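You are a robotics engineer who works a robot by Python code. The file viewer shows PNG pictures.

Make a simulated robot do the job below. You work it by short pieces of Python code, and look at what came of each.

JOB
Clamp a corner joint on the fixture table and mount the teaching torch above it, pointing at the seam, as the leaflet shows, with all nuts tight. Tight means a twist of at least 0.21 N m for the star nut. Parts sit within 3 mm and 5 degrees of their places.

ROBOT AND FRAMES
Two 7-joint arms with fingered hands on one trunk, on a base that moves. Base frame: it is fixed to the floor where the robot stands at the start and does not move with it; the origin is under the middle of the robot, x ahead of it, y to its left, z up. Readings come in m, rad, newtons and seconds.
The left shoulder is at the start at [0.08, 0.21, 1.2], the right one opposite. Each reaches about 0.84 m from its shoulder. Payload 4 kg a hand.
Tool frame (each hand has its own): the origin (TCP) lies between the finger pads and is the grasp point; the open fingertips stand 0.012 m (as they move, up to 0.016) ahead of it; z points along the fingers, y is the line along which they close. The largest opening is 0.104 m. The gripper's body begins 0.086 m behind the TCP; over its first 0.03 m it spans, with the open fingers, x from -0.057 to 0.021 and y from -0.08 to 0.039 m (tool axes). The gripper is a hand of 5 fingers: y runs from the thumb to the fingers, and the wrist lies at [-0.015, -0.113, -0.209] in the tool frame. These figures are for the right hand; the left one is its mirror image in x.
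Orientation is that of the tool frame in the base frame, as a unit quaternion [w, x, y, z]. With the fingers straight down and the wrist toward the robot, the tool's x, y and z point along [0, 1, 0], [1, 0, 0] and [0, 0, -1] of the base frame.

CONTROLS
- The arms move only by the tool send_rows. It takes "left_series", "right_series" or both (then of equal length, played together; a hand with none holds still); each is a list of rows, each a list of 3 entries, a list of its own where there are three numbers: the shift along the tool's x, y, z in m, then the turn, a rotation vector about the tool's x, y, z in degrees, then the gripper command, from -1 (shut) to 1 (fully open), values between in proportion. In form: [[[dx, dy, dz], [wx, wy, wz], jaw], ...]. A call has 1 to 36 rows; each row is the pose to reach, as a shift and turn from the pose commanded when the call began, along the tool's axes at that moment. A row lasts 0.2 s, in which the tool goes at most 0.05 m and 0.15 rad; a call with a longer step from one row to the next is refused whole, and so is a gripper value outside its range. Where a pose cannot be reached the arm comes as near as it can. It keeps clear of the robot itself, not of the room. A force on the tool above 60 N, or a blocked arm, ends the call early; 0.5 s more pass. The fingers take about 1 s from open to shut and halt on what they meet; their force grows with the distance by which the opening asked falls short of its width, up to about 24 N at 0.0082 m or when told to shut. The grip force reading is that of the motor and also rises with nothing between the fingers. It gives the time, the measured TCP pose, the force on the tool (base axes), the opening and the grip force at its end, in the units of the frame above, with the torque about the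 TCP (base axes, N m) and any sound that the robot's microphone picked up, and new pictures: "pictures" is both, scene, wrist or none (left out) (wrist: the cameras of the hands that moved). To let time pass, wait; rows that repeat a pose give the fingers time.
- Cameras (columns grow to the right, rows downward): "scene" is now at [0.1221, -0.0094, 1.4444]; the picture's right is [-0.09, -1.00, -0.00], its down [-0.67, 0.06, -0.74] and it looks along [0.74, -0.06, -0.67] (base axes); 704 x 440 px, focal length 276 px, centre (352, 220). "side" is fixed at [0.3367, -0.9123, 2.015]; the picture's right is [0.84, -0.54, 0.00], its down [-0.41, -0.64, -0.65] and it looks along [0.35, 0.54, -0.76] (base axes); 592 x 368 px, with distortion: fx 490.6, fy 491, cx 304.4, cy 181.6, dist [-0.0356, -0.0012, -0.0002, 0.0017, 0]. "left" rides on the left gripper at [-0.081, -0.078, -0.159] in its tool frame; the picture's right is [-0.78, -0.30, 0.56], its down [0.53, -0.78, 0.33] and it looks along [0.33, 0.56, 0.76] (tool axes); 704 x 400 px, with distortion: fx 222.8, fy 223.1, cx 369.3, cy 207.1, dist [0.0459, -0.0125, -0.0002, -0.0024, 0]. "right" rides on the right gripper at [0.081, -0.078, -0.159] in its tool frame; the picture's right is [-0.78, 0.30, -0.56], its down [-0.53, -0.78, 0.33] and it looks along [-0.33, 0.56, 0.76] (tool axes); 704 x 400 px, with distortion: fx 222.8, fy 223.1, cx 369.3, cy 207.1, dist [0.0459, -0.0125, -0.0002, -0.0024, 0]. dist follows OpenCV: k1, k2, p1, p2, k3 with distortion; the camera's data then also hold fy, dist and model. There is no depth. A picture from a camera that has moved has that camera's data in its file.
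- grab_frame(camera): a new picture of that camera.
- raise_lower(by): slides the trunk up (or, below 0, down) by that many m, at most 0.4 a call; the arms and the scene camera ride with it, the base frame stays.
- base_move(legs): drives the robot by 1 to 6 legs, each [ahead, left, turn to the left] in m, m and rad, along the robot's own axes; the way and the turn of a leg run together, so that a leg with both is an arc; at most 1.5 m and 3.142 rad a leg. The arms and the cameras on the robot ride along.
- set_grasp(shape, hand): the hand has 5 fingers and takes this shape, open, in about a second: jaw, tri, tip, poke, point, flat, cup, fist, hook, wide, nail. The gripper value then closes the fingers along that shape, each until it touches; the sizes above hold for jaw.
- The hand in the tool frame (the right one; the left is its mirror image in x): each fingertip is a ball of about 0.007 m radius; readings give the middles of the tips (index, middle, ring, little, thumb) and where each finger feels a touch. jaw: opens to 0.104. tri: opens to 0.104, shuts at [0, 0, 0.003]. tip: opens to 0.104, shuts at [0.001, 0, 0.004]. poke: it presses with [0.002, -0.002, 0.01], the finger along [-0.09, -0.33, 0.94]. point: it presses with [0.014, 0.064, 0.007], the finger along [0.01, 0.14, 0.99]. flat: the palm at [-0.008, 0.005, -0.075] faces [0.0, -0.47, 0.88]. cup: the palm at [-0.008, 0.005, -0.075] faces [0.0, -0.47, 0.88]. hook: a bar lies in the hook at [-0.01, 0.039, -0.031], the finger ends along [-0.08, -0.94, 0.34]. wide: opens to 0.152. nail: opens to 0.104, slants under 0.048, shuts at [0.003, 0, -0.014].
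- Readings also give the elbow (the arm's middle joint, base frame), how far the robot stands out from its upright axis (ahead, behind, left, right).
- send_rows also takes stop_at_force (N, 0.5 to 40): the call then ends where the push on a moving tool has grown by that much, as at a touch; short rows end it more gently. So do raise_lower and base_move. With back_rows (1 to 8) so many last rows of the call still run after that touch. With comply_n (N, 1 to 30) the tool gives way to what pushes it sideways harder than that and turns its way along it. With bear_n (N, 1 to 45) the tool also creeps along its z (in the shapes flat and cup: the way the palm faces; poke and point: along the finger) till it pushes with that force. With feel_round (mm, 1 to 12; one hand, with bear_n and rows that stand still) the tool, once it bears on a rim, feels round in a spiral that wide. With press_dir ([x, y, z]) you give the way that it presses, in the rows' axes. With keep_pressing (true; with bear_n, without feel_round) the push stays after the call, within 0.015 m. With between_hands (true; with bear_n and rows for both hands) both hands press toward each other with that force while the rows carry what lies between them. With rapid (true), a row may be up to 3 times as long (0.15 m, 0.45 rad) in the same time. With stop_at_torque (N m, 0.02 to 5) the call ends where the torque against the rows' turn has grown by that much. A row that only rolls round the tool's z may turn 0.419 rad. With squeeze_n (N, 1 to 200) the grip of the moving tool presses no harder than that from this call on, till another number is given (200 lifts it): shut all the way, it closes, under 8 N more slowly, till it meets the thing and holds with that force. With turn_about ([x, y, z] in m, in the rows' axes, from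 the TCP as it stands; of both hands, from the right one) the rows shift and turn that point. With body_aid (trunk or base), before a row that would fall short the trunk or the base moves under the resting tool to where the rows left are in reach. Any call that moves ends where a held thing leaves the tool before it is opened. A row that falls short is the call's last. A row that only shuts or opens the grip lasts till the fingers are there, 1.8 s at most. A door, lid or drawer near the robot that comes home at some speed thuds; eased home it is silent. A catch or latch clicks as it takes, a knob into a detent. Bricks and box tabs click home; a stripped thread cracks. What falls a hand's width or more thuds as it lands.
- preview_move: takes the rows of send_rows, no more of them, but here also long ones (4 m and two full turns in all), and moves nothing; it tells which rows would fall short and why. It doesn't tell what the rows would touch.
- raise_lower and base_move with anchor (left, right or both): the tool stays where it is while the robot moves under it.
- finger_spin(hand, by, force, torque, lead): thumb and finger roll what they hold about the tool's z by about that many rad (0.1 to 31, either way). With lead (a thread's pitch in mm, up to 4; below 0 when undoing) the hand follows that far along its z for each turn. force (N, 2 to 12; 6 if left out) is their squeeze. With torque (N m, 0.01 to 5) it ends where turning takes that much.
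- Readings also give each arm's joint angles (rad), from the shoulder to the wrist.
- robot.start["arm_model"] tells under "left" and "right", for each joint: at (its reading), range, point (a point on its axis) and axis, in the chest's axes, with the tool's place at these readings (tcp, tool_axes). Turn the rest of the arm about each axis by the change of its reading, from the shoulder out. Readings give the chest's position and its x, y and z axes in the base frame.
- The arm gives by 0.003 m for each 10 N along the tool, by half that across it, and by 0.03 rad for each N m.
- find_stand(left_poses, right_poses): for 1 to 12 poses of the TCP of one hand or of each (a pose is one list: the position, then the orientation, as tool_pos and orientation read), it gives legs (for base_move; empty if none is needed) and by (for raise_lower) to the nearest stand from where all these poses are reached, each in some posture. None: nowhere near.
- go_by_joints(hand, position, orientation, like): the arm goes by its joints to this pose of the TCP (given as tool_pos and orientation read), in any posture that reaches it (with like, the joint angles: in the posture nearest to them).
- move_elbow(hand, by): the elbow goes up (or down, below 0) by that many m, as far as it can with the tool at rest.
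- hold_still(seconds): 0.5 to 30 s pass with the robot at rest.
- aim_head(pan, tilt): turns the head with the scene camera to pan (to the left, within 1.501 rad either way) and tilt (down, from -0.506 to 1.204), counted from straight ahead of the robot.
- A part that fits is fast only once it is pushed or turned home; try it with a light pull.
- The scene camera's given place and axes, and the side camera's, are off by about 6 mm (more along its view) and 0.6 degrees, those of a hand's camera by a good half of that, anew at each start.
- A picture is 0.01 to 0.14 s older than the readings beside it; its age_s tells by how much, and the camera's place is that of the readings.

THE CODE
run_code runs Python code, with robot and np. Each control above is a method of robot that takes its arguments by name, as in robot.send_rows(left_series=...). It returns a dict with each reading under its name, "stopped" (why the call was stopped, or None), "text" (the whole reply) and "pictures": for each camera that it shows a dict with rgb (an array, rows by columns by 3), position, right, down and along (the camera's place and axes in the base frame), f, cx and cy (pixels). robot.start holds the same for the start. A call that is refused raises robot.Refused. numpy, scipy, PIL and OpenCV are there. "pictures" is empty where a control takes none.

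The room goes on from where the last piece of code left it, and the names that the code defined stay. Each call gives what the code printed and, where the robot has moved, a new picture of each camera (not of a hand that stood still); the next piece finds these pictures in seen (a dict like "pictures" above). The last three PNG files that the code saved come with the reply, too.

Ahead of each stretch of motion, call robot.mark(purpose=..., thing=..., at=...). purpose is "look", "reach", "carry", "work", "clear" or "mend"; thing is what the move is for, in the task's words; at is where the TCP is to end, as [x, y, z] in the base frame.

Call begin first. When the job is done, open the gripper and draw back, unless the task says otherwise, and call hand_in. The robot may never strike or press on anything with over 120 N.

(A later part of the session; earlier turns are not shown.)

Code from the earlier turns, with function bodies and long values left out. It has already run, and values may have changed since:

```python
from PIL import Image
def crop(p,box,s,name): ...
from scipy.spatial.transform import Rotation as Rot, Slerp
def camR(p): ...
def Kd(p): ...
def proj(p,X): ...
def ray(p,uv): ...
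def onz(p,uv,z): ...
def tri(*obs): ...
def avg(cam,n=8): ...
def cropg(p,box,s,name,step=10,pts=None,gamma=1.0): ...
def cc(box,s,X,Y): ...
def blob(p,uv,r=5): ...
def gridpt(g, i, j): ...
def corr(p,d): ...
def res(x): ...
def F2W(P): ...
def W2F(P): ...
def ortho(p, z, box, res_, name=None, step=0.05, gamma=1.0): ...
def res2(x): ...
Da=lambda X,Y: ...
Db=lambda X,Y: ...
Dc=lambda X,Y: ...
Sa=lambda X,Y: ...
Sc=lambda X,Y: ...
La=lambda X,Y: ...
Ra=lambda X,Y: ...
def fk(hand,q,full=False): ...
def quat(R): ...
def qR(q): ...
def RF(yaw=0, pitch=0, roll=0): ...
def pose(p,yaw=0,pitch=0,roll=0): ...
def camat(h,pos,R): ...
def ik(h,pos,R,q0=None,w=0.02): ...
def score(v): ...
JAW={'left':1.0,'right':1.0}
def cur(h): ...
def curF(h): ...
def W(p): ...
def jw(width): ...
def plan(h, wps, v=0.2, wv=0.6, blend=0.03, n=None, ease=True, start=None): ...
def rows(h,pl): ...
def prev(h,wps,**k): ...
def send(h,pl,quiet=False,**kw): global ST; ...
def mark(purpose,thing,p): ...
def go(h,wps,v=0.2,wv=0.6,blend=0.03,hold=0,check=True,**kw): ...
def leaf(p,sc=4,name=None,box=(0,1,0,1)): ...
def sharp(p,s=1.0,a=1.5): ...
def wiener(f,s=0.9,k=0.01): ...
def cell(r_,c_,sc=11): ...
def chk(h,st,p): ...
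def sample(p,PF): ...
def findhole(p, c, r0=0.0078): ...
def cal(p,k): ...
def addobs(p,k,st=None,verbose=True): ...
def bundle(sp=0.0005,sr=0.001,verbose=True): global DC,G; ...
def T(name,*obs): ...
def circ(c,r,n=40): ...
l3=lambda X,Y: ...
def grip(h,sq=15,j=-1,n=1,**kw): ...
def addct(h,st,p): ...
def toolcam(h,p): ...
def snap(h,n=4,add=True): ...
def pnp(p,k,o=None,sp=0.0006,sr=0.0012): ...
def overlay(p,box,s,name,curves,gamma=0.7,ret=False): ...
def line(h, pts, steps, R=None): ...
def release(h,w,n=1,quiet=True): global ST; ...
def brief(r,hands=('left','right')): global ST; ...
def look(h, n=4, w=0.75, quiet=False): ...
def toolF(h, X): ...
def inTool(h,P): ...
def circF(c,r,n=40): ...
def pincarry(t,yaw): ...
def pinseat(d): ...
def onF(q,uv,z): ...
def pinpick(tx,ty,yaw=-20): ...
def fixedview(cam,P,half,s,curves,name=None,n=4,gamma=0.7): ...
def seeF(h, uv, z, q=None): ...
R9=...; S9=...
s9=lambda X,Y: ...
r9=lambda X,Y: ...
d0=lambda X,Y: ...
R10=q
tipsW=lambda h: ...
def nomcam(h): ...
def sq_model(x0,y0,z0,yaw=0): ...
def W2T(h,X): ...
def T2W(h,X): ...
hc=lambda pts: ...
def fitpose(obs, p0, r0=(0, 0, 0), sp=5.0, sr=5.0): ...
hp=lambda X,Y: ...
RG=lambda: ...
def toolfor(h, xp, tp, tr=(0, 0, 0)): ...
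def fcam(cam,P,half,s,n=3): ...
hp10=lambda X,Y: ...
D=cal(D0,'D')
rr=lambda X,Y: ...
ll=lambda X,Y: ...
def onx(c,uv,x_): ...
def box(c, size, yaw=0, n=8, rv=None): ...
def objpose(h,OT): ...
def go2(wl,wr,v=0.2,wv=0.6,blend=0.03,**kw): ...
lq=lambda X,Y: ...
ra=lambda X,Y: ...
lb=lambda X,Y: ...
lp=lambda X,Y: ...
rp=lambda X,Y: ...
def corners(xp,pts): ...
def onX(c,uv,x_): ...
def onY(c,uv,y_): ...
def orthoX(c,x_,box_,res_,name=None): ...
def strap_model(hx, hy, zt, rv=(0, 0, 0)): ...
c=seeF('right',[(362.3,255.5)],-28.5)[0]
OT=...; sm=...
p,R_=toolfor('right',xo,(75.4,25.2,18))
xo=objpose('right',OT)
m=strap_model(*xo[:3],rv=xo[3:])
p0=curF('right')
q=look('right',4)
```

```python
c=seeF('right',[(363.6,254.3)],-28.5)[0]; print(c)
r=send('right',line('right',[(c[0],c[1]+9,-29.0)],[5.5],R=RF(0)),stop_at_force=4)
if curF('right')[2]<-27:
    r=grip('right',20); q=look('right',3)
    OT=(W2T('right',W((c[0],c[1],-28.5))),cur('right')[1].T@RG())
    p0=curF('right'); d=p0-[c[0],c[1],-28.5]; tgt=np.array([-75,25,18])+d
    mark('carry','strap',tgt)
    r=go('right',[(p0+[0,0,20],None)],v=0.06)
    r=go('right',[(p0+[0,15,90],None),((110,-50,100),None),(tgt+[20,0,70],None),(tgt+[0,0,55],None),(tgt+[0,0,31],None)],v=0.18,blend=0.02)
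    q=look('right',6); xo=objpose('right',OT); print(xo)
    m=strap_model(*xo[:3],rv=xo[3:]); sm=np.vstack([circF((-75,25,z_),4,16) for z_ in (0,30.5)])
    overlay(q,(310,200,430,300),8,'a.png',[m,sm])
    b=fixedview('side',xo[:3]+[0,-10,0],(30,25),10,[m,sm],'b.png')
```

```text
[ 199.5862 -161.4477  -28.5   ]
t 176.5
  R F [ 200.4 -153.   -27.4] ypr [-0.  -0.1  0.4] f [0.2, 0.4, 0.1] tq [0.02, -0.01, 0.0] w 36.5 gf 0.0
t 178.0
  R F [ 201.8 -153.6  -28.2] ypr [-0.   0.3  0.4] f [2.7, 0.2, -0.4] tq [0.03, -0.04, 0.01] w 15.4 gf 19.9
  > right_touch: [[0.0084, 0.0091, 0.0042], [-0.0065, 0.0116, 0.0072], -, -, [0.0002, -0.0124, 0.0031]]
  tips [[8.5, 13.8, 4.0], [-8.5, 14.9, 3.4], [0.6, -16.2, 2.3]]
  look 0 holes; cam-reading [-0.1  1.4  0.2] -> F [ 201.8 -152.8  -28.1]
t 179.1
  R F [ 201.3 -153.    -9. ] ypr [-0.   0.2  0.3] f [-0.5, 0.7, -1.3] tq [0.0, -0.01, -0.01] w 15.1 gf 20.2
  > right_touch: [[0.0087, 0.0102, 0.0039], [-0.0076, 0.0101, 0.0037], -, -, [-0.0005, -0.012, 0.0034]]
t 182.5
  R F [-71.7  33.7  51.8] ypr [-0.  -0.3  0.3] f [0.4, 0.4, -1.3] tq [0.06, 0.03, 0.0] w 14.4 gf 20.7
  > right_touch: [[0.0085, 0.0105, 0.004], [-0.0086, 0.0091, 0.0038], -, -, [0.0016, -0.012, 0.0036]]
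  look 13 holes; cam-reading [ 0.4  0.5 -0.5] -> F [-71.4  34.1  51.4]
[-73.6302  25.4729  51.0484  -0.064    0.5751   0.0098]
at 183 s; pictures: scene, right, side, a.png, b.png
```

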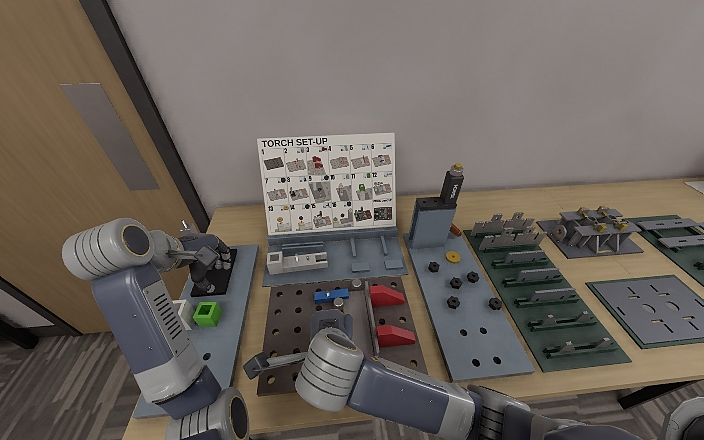

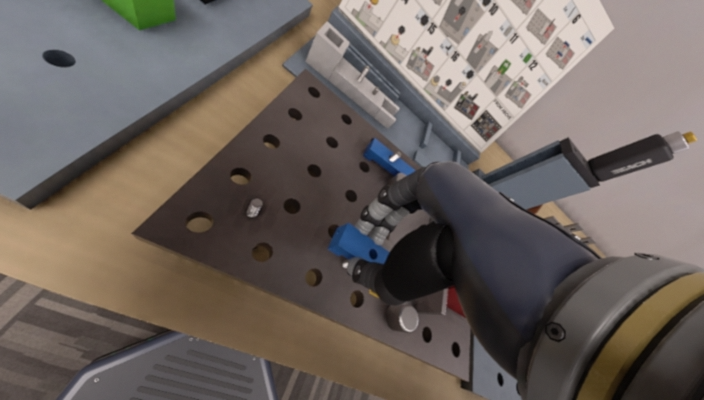

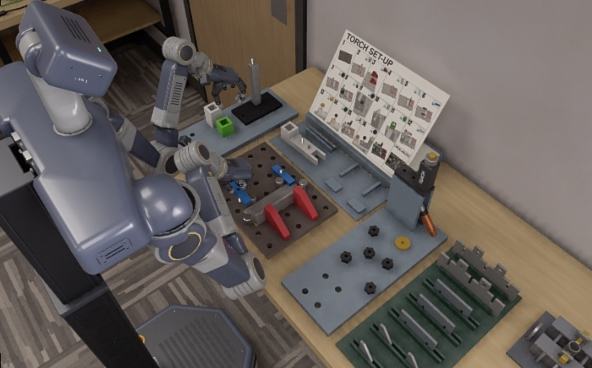

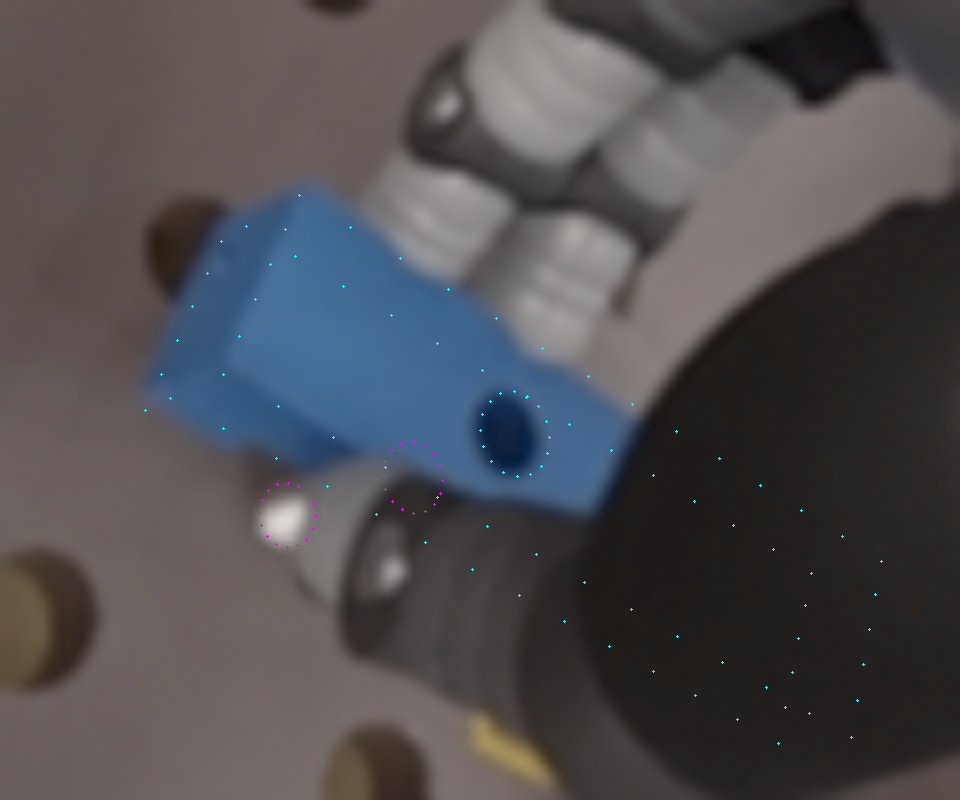

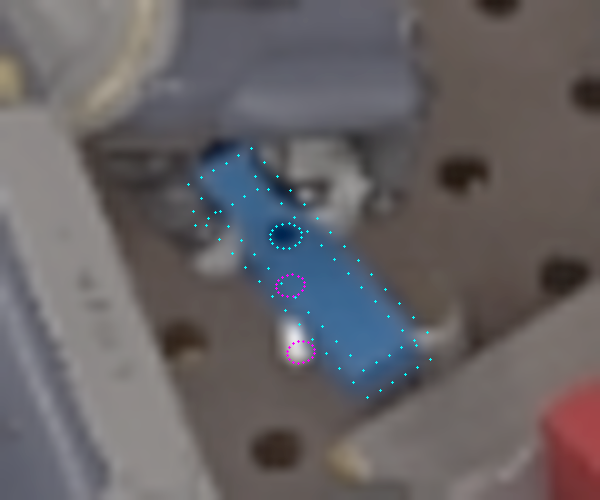

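```python
xo[:2]+=[-0.2,0.9]; xo[3:]=[0,0,-2.3]
p,R_=toolfor('right',xo,(-74.6,25.2,18)); print(p)
r=send('right',line('right',[p+[0,0,28],p+[0,0,21.5],p+[0,0,4],p+[0,0,-2.5]],[1.5,1.6,4,2],R=R_),stop_at_force=4)
q=look('right',4); xo=objpose('right',OT); print(xo)
overlay(q,(310,200,430,300),6,'a.png',[strap_model(-75,25,18),sm])
```

```text
[-72.5006  32.9942  18.3537]
t 186.9 STOP: stopped in row 18 (right hand): the force on the tool changed by as much as was asked; the commanded pose now 
  R F [-72.5  32.4  18.8] ypr [ 2.  -0.1  0.1] f [-0.3, 0.9, -0.4] tq [0.01, 0.0, 0.01] w 14.5 gf 20.1
  > right_touch: [[0.0088, 0.0085, 0.0045], [-0.0094, 0.0101, 0.0048], -, -, [0.0005, -0.0127, 0.0033]]
  look 12 holes; cam-reading [ 0.3  0.5 -1. ] -> F [-72.2  32.7  18.1]
[-74.1114  24.0473  17.7609  -0.4117   0.3504   2.0873]
at 187 s; pictures: scene, right, side, a.png
```

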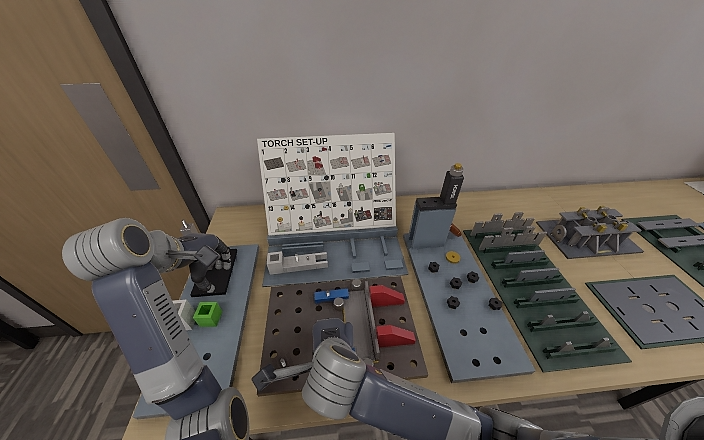

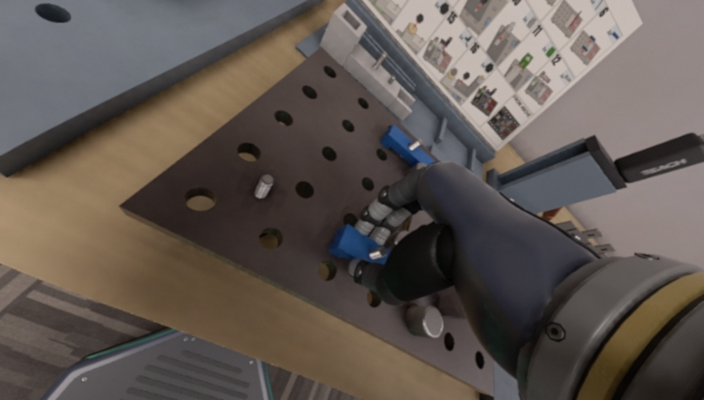

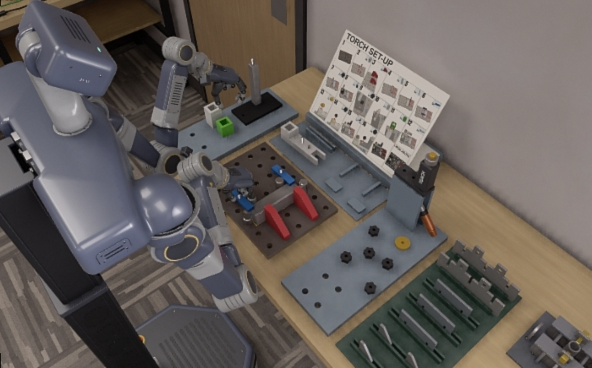

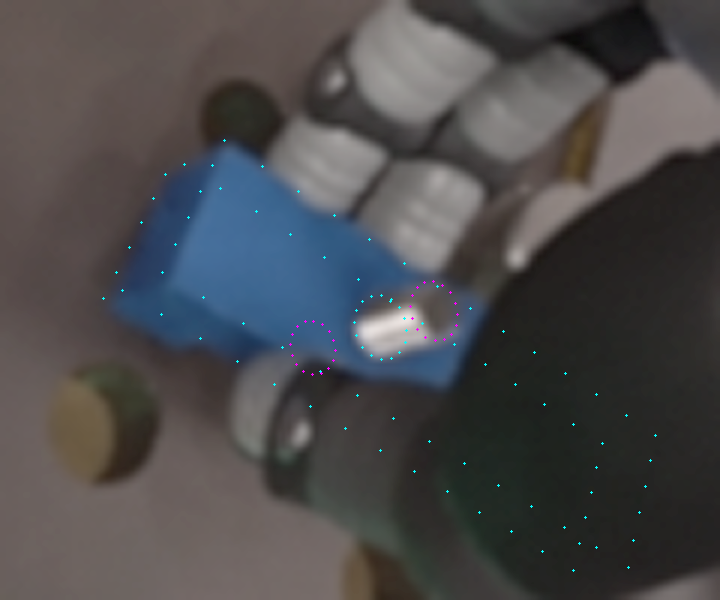

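```python
p0=curF('right'); mark('clear','strap',p0+[0,0,50]); release('right',32)
mark('reach','star nut',(43.7,-295.8,-15))
r=go('right',[(p0+[0,0,85],None),((20,-200,110),RF(0),jw(60)),((43.7,-295.8,70),RF(0),jw(80))],blend=0.03)
r=robot.set_grasp(shape='tip',hand='right'); JAW['right']=1; brief(r,('right',)); print(np.array(r['right_fingertips'])*1000)
q=look('right',8); qN=q
ortho(q,-0.013,(0.0,0.23,-0.43,-0.25),0.0002,'a.png',step=0.01,gamma=.6)
Sx=cal(avg('scene',8),'S')
ortho(Sx,0.018,(-0.12,0.12,-0.1,0.08),0.0003,'b.png',step=0.025,gamma=.8)
```

```text
t 192.3
  R F [  43.7 -296.4   69.1] ypr [ 0.5 -0.   0. ] f [0.7, -0.2, 0.6] tq [-0.02, 0.0, 0.01] w 81.1 gf 0.1
t 193.2
  R F [  43.6 -296.3   69.1] ypr [ 0.5 -0.1  0.1] f [0.8, 0.1, 0.2] tq [-0.03, -0.04, -0.01] w 98.8 gf 0.1
[[  0.2  57.    2.7]
 [ -9.4  -3.3 -46.5]
 [-25.5  -6.5 -55.1]
 [-36.3  -9.1 -61.1]
 [ -0.1 -59.5   1.4]]
  look 4 holes; cam-reading [-0.1 -0.2 -2.4] -> F [  43.5 -296.5   67.3]
at 193 s; pictures: scene, right, side, a.png, b.png
```

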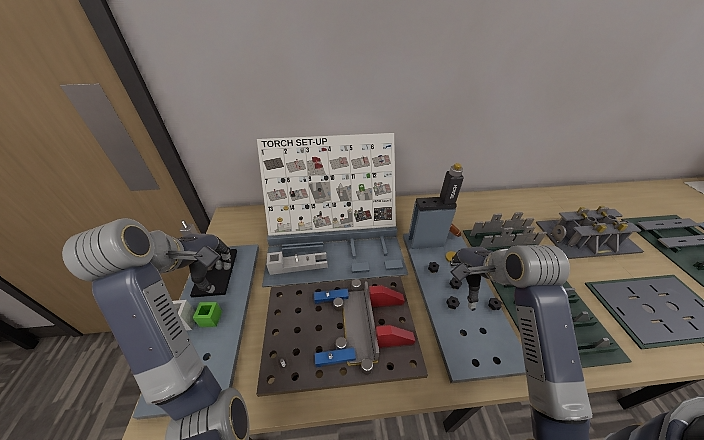

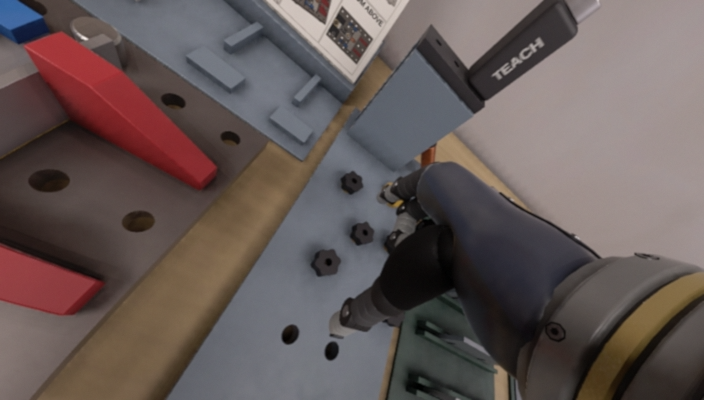

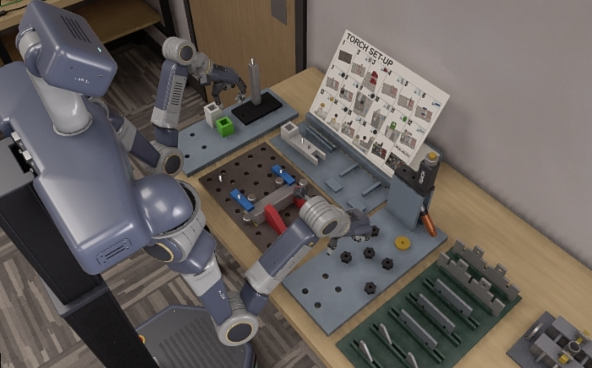

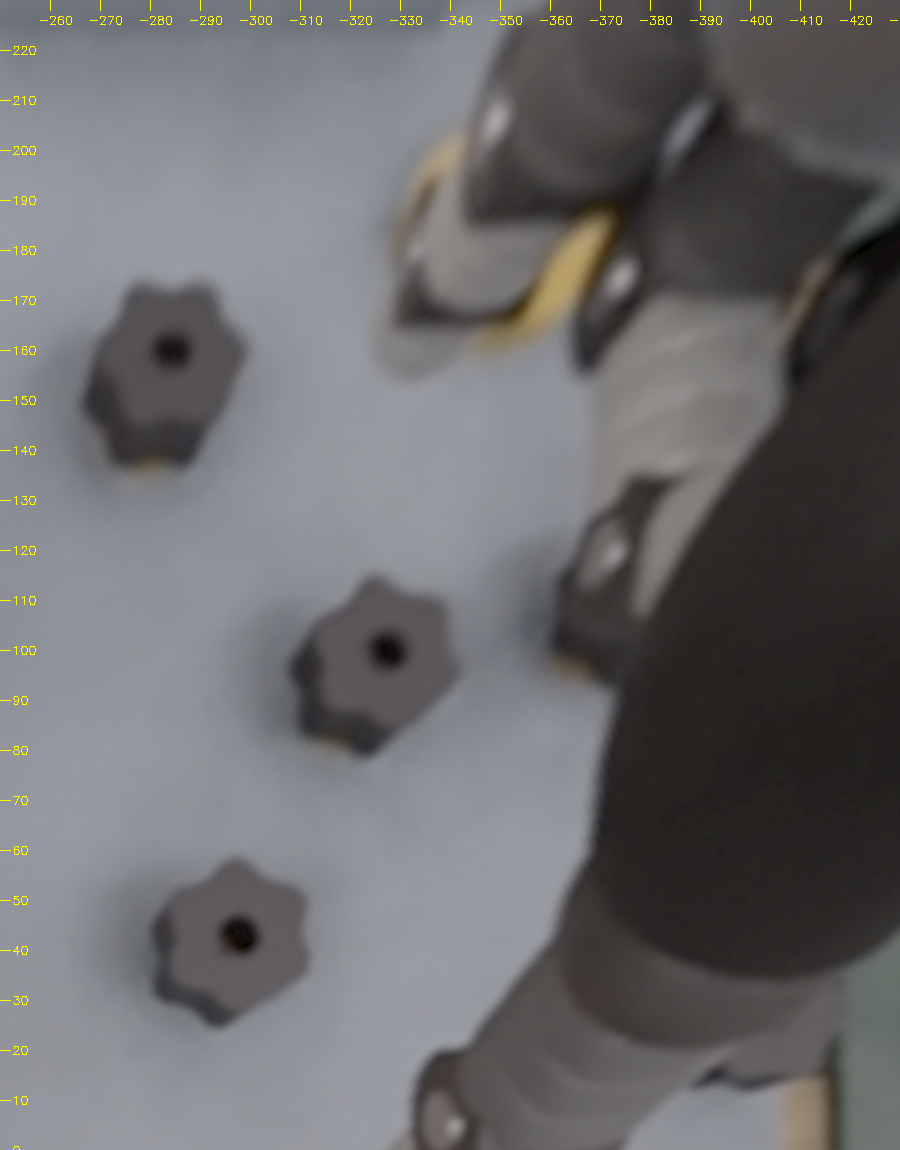

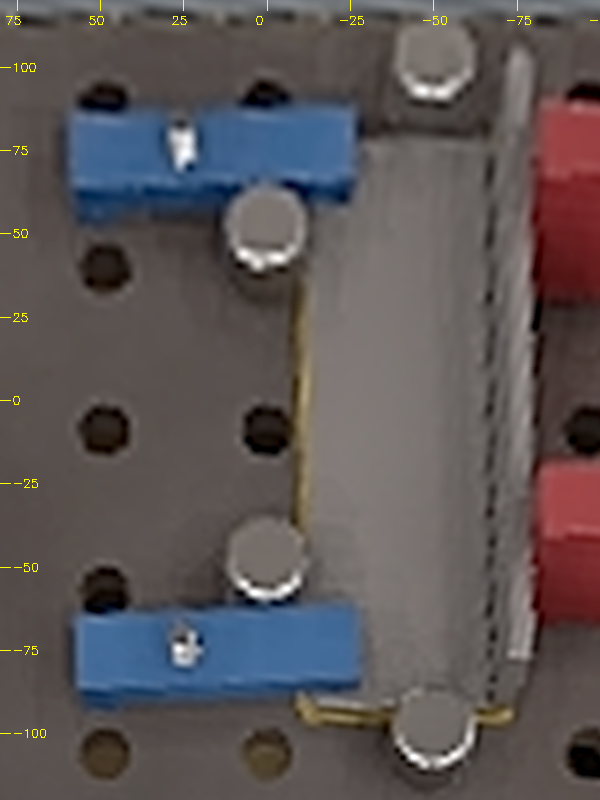

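```python
def nutc(q_,c,z=-13):
    # centre of the dark bore of a nut near c (mm), on the plane z
    g=np.arange(-7,7.01,0.25); X,Y=np.meshgrid(g,g,indexing='ij'); c=np.array(c[:2],float)
    for it in range(3):
        v=sample(q_,np.stack([X+c[0],Y+c[1],0*X+z],-1)/1000.).mean(2); mk=np.hypot(X,Y)<6.5
        bg=np.nanmedian(v[(np.hypot(X,Y)>5.3)&mk]); lo=np.nanmin(v[mk]); w=np.clip((bg-v)/(bg-lo)-0.3,0,0.4)*mk; w=np.nan_to_num(w)
        c=c+[(w*X).sum()/w.sum(),(w*Y).sum()/w.sum()]
    return c
def nut_model(c,ang=0,h=12.5,rv=(0,0,0)):
    a=np.radians(np.arange(0,360,7.5)); r_=14+1.5*np.cos(6*(a-np.radians(ang)))
    P=np.vstack([np.c_[r_*np.cos(a),r_*np.sin(a),0*a],circ((0,0,0),3.5,12),np.c_[r_*np.cos(a),r_*np.sin(a),0*a-h][::2]])
    return W(P@Rot.from_rotvec(rv,degrees=True).as_matrix().T+c)
NUT={}
for nm,c in dict(a=(161,-283),b=(100,-326),c=(115.6,-380.5),d=(43.5,-296.5),e=(29.3,-404.6)).items():
    ob_=[]
    for cam in (D,S9,R9,R10)+((qN,) if nm in 'abd' else ()):
        if cam is R10 and nm in 'ce': continue
        ob_.append((cam,proj(cam,W((*nutc(cam,c),-13)))[0]))
    NUT[nm]=T(nm,*ob_)
c=NUT['d']
r=go('right',[((c[0],c[1],40),RF(30),jw(44)),((c[0],c[1],8),RF(34),jw(40))],v=0.1,blend=0.015)
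q=look('right',4)
overlay(q,(320,190,420,310),7,'a.png',[nut_model(c,4),tipsW('right')[[0,4]]])
```

```text
a [ 160.6 -284.4  -13.5]  res [ 0.  -0.  -0.   0.  -0.   0.1  0.  -0.   0.  -0.2]
b [ 100.1 -327.5  -13.2]  res [-0.   0.1 -0.   0.  -0.  -0.   0.2 -0.  -0.  -0.1]
c [ 115.  -382.7  -13.3]  res [ 0.   0.   0.  -0.  -0.1 -0. ]
d [  43.  -297.8  -13.2]  res [-0.1  0.   0.1  0.1  0.1 -0.3  0.1  0.1 -0.   0. ]
e [  28.5 -405.4  -12.7]  res [-0.1  0.   0.   0.   0.1 -0.1]
t 195.3
  R F [  42.6 -296.1    8. ] ypr [33.8  0.1  0.4] f [0.0, -0.6, 0.9] tq [0.01, -0.02, 0.01] w 37.5 gf 0.1
  look 3 holes; cam-reading [ 0.5 -0.1 -0.3] -> F [  43.  -296.3    7.7]
at 195 s; pictures: scene, right, side, a.png
```

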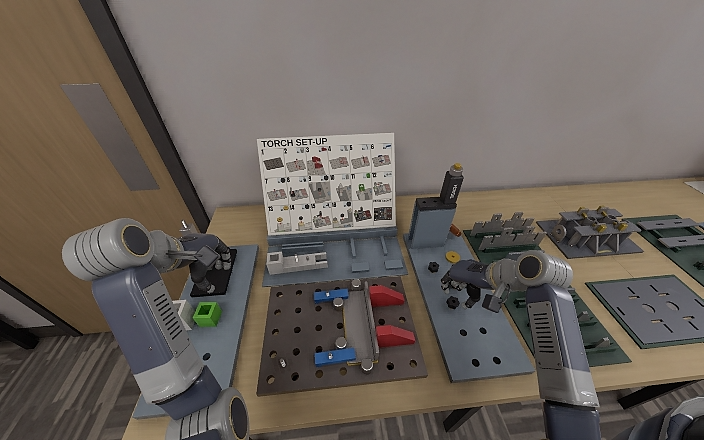

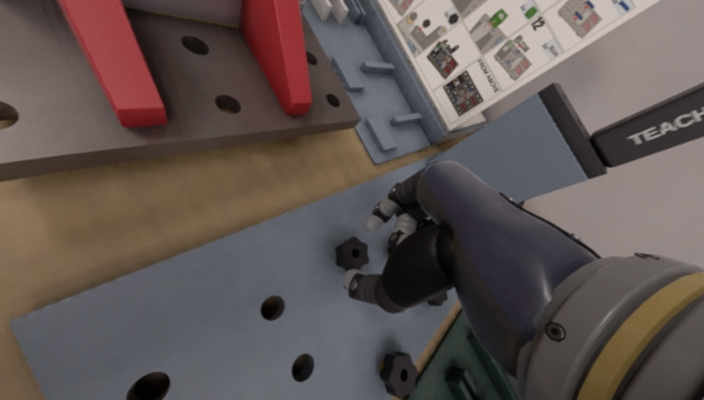

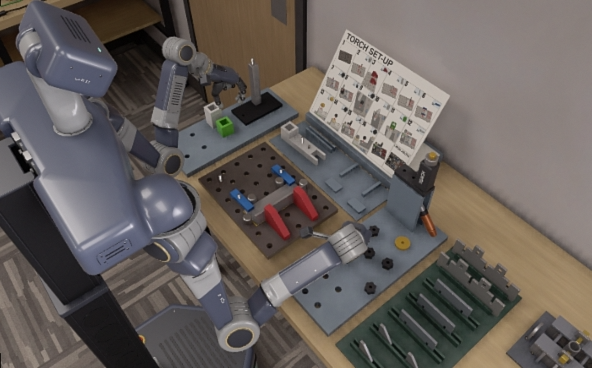

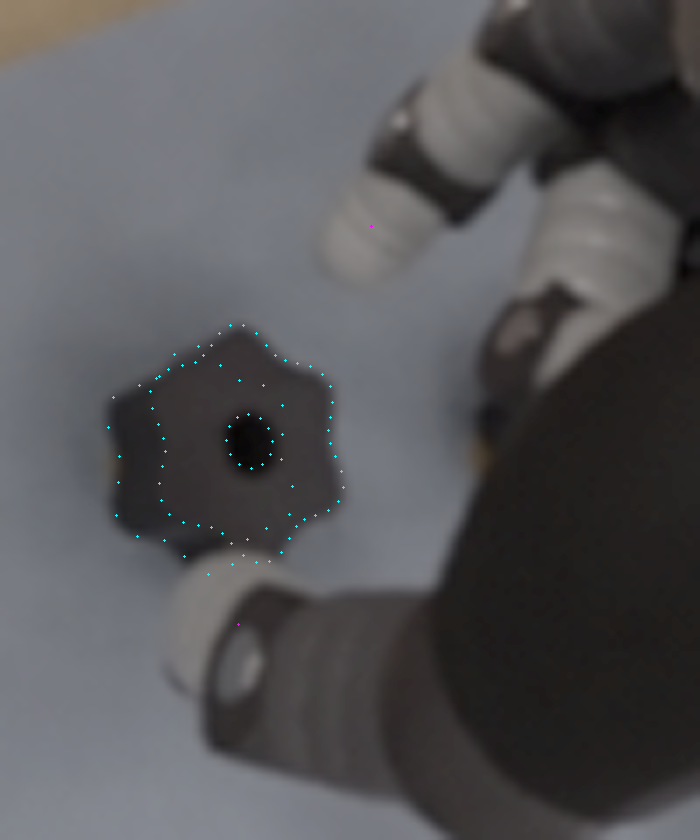

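```python
def nutpick(c,yaw):
    global OT
    r=send('right',line('right',[(c[0],c[1],-16.3)],[6],R=RF(yaw)),stop_at_force=4,quiet=True)
    assert curF('right')[2]<-14, (r['stopped'],curF('right'))
    grip('right',12)
    q=look('right',3)
    cc_=nutc(q,c,-13.2); print('nut',cc_,'tcp',curF('right'))
    OT=(W2T('right',W((*cc_,-13.2))),cur('right')[1].T@RG())
    return q
q=nutpick(NUT['d'],34)
p0=curF('right'); mark('carry','star nut',(75,25,50))
r=go('right',[(p0+[0,0,30],None),(p0+[0,20,125],None),((65,-60,120),RF(34)),((75,25,95),None),((75,25,57),None)],v=0.18,blend=0.02)
q=look('right',6); xo=objpose('right',OT); print(xo)
sm=np.vstack([circF((75,25,z_),4,16) for z_ in (18,30.5)])
m=nut_model(xo[:3],4,rv=xo[3:])
overlay(q,(320,200,420,300),8,'a.png',[m,sm])
b=fixedview('side',xo[:3]+[0,0,-15],(20,20),14,[m,sm],'b.png')
```

```text
t 198.0
  R F [  43.3 -297.6  -14.6] ypr [33.9  0.3 -0. ] f [0.5, -0.6, -0.9] tq [0.0, 0.03, -0.03] w 22.1 gf 12.2
  > right_touch: [[-0.0002, 0.0147, 0.0035], -, -, -, [-0.0004, -0.0153, 0.0031]]
  tips [[0.1, 18.1, 4.1], [-9.1, -3.8, -51.8], [-0.4, -20.9, 3.2]]
  look 2 holes; cam-reading [ 0.2 -0.4 -1.5] -> F [  43.4 -297.9  -15.7]
nut [  42.0049 -299.4774] tcp [  43.4218 -297.8942  -15.7335]
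t 202.5
  R F [73.6 23.4 55.5] ypr [34.3 -0.   0. ] f [-0.4, -0.1, -0.7] tq [-0.04, 0.02, -0.03] w 22.1 gf 11.8
  > right_touch: [[-0.001, 0.0139, 0.0041], -, -, -, [-0.0003, -0.016, 0.003]]
  look 6 holes; cam-reading [ 0.6  1.1 -0.5] -> F [74.1 24.1 55.1]
[72.7188 22.5422 57.6376 -0.0807  0.1383  0.4449]
at 202 s; pictures: scene, right, side, a.png, b.png
```

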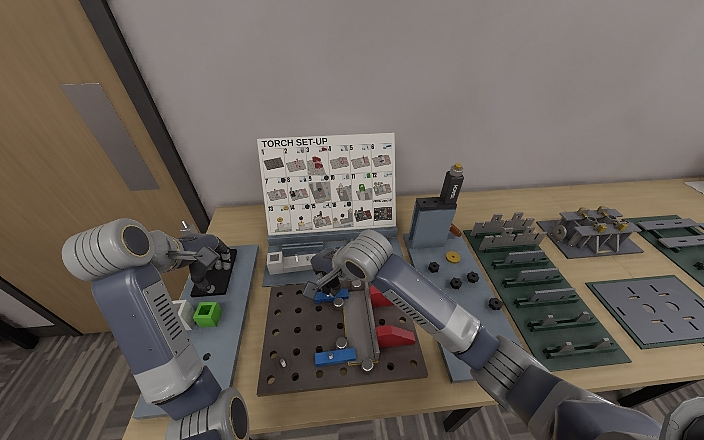

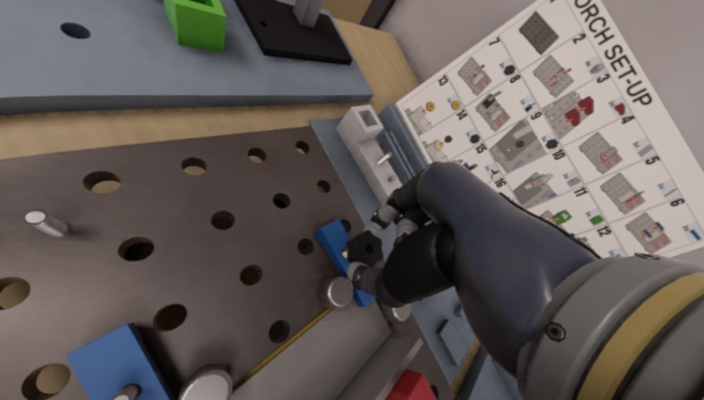

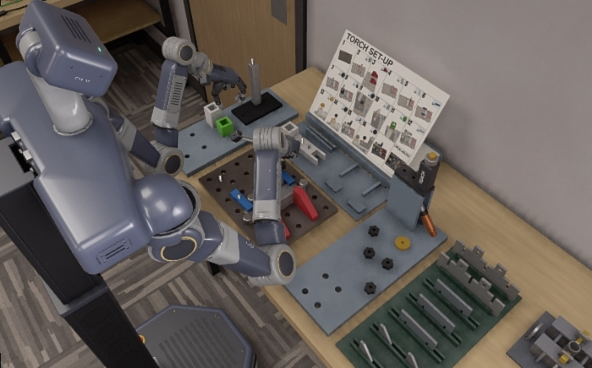

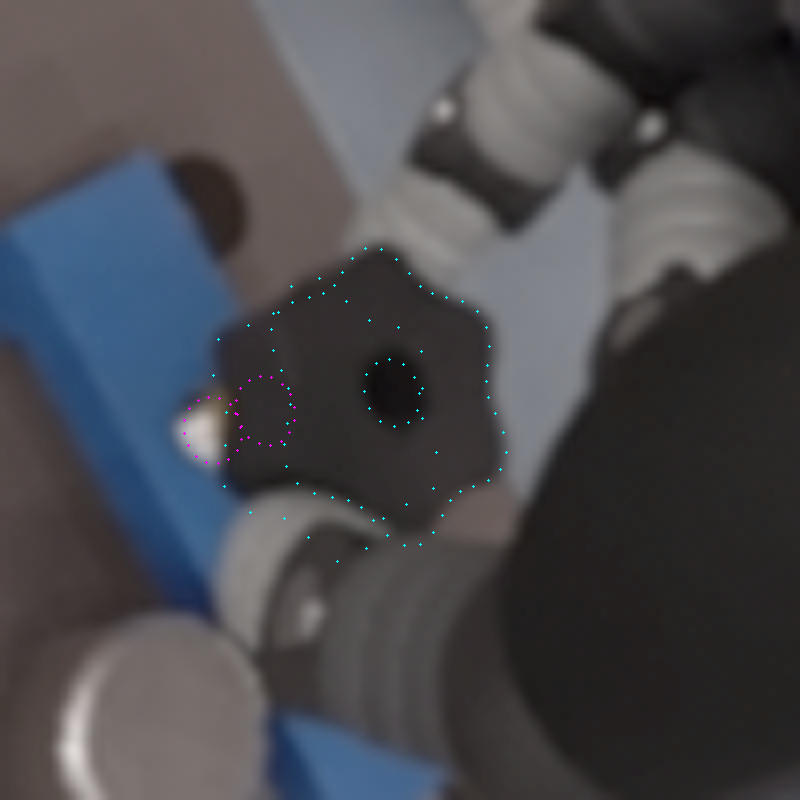

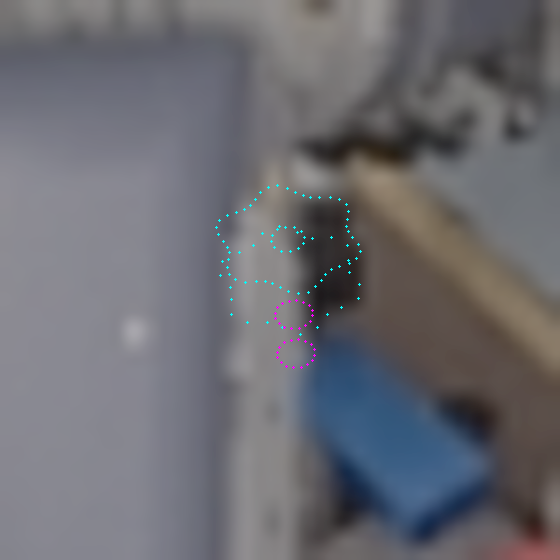

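```python
p0=curF('right'); xy=p0[:2]+[2.1,2.6]
r=send('right',line('right',[(*xy,53),(*xy,44)],[1.3,1.2]),stop_at_force=2.5)
q=look('right',6); xo=objpose('right',OT); print(xo)
m=nut_model(xo[:3],4,rv=xo[3:])
overlay(q,(320,200,420,300),8,'a.png',[m,sm])
```

```text
t 205.4
  R F [75.8 27.3 45.7] ypr [34.3 -0.   0. ] f [-1.1, -1.2, -0.2] tq [-0.02, -0.01, 0.01] w 22.0 gf 12.0
  > right_touch: [[-0.0008, 0.0147, 0.0041], -, -, -, [-0.0016, -0.016, 0.0025]]
  look 6 holes; cam-reading [ 0.4  0.7 -1.5] -> F [76.2 27.7 44.6]
[74.8133 26.1543 47.1215 -0.1682  0.149   0.4738]
at 205 s; pictures: scene, right, side, a.png
```

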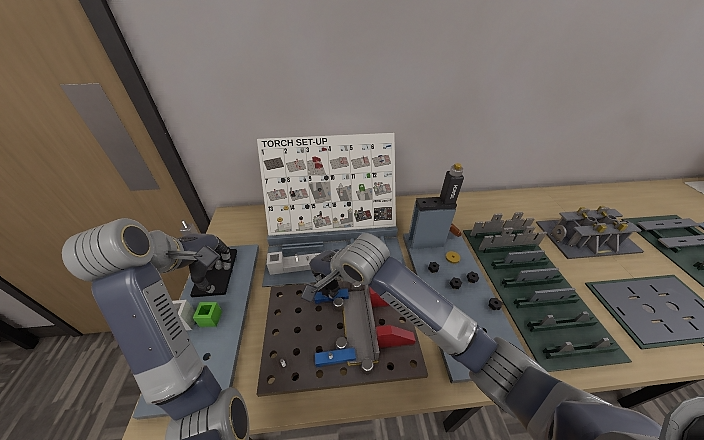

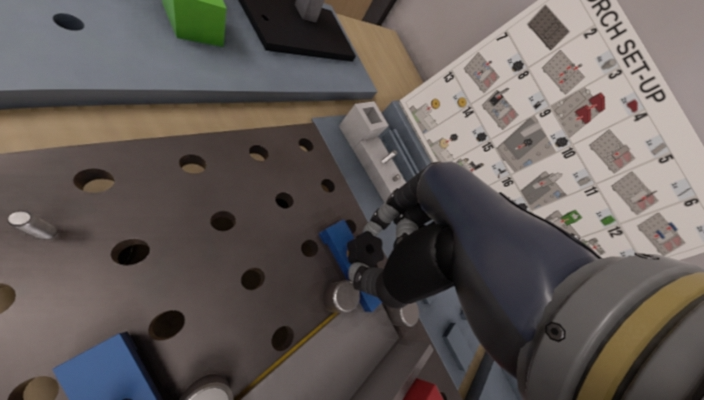

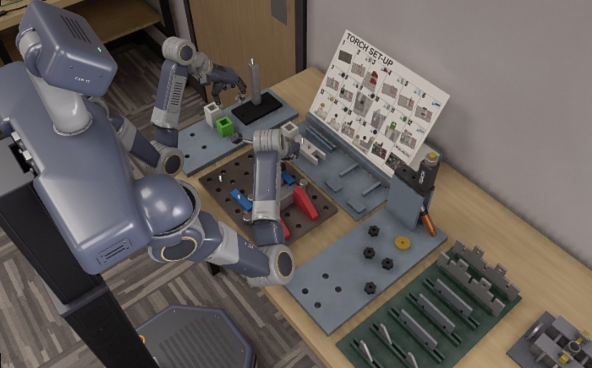

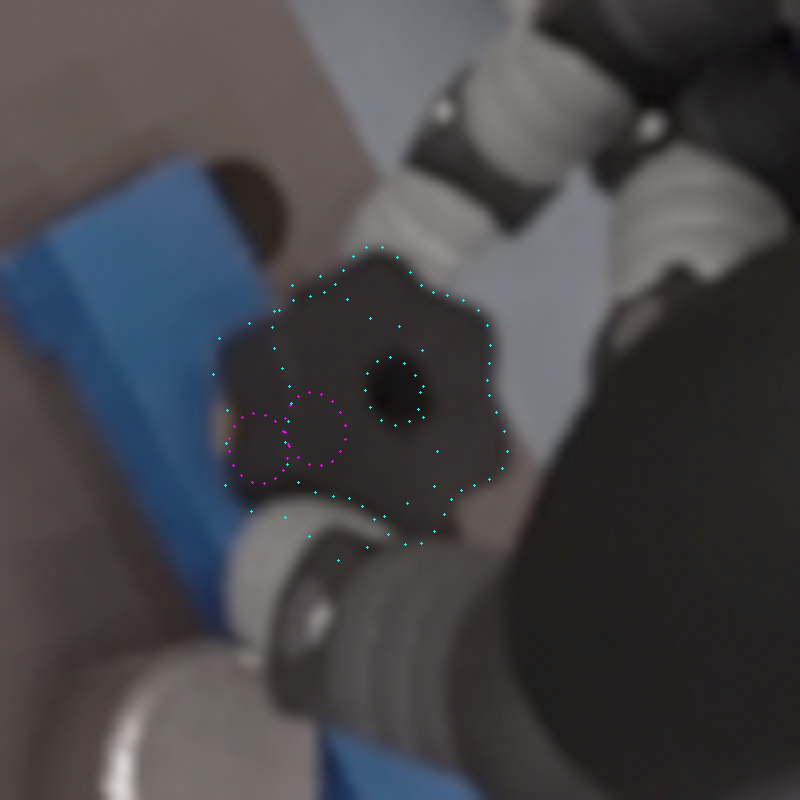

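```python
p0=curF('right'); xy=p0[:2]+[-0.4,-0.7]
r=send('right',line('right',[(*xy,p0[2]-7)],[1.0]),stop_at_force=3)
q=look('right',4); xo=objpose('right',OT); print(xo)
m=nut_model(xo[:3],4,rv=xo[3:])
overlay(q,(320,200,420,300),6,'a.png',[m,sm])
```

```text
t 207.3 STOP: stopped in row 7 (right hand): the force on the tool changed by as much as was asked; the commanded pose now l
  R F [76.1 26.7 41.4] ypr [34.4  0.1  0.2] f [-0.5, 1.6, 0.2] tq [0.01, -0.01, 0.02] w 21.6 gf 11.9
  > right_touch: [[-0.0001, 0.0143, 0.0036], -, -, -, [0.0003, -0.0161, 0.0022]]
  look 6 holes; cam-reading [ 0.  -0.2 -0.6] -> F [76.1 26.6 41. ]
[74.687  24.9982 43.5103 -0.0604  0.1166  0.4952]
at 207 s; pictures: scene, right, side, a.png
```

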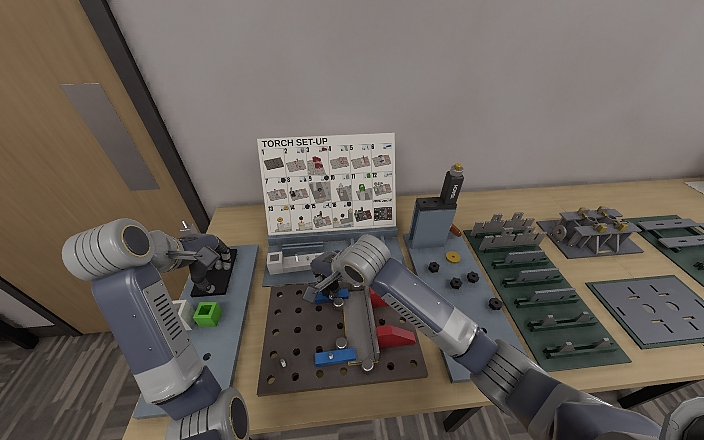

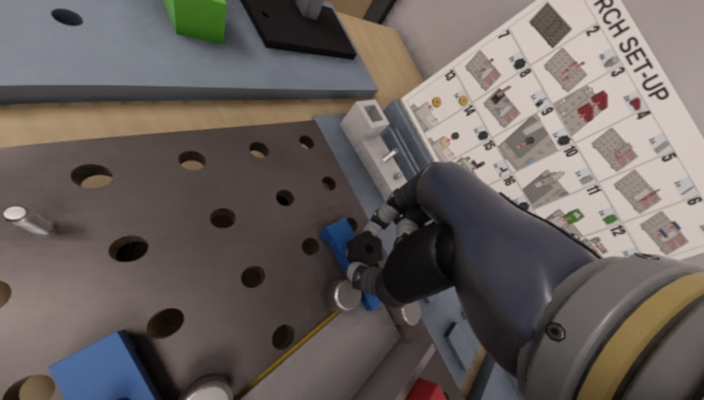

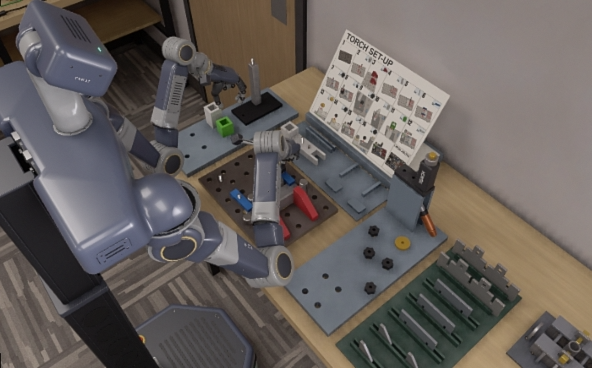

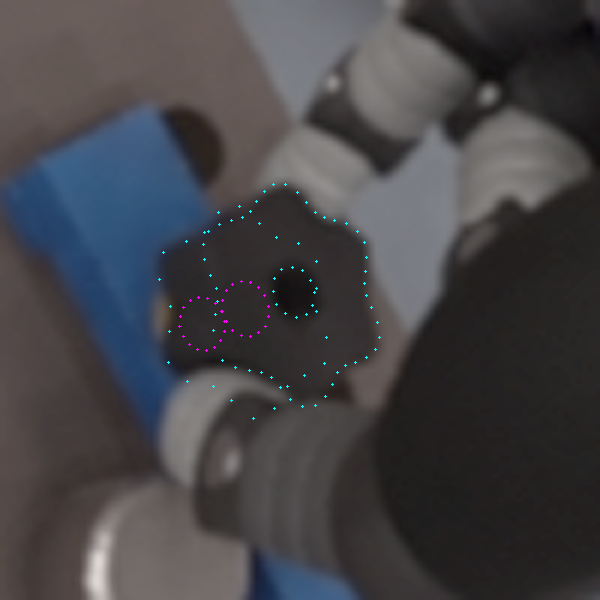

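```python
mark('work','star nut',curF('right')-[0,0,3.5])
r=robot.finger_spin(hand='right',by=25,force=8,torque=0.3,lead=1.25); brief(r,('right',)); print(np.array(r['right_fingertips'])[[0,4]]*1000)
q=look('right',4)
overlay(q,(320,200,420,300),6,'a.png',[nut_model((75,25,39.5),4),sm])
b=fixedview('side',(75,25,30),(20,20),14,[nut_model((75,25,39.5),4)],'b.png')
```

```text
t 266.6
  R F [76.1 24.6 38. ] ypr [34.  -0.2 -0.2] f [-0.8, 0.3, -0.4] tq [0.05, 0.02, -0.01] w 30.1 gf 0.0
  > fingers rolled: 19.687
  > strokes: 30
[[ -0.3  22.2   3.9]
 [  0.  -25.7   3.2]]
  look 6 holes; cam-reading [ 0.6  1.9 -0.9] -> F [76.7 26.  37.3]
at 267 s; pictures: scene, right, side, a.png, b.png
```

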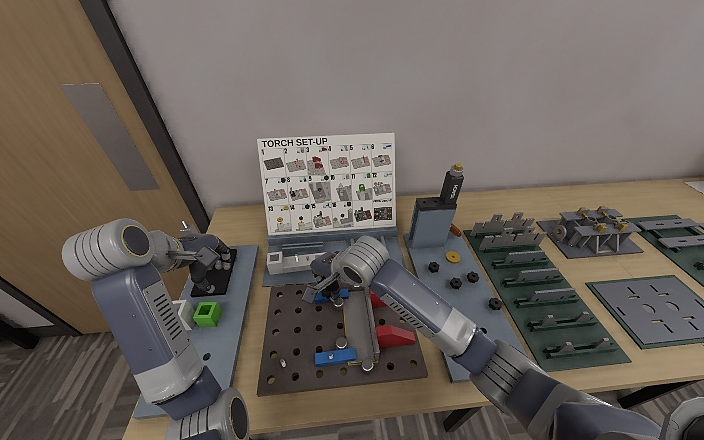

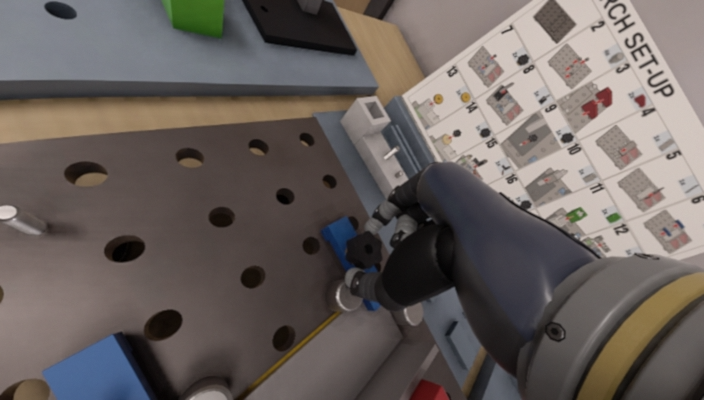

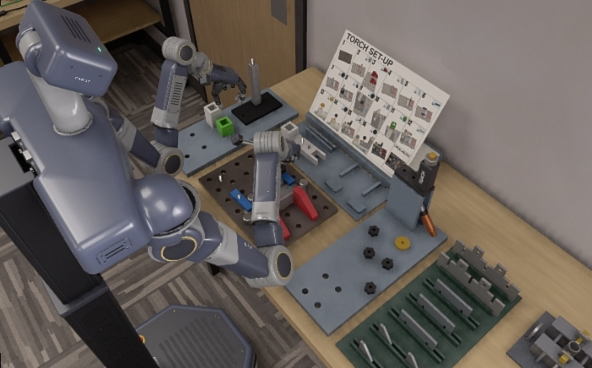

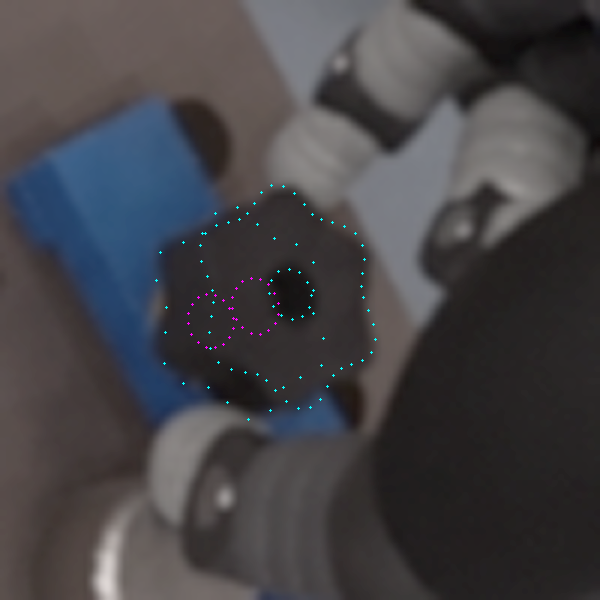

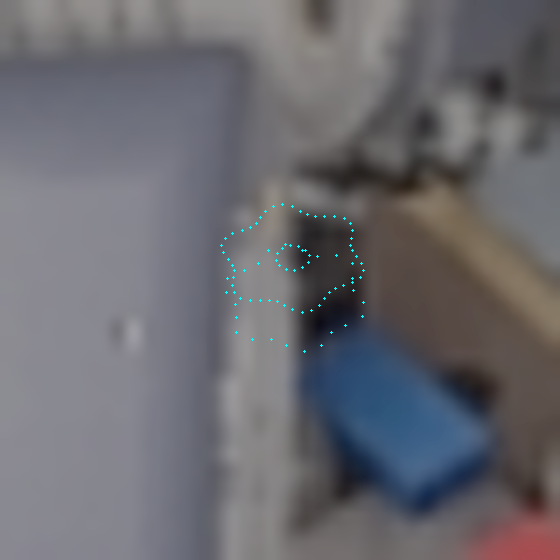

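```python
r=robot.finger_spin(hand='right',by=8,force=8,torque=0.3,lead=1.25); brief(r,('right',)); print(r['stopped']); print(np.array(r['right_fingertips'])[[0,4]]*1000)
q=look('right',4)
overlay(q,(320,200,420,300),6,'a.png',[nut_model((75,25,39.5),4),strap_model(75,25,18)])
```

```text
t 311.5 STOP: the twist at the wrist rose to the torque asked for
  R F [104.   26.7  25.2] ypr [-111.1   -0.6    2.2] f [8.5, 3.8, 2.1] tq [-0.03, -0.06, 0.25] w 38.7 gf 0.2
  > right_touch: [[-0.0054, 0.0329, 0.0058], -, -, -, -]
  > fingers rolled: 3.595
  > strokes: 6
  > stopped: the twist at the wrist rose to the torque asked for
the twist at the wrist rose to the torque asked for
[[  0.   26.9   4.3]
 [  0.  -28.    4. ]]
  look 5 holes; cam-reading [-1.2 -1.4 -0.9] -> F [103.   25.8  24.5]
at 312 s; pictures: scene, right, side, a.png
```

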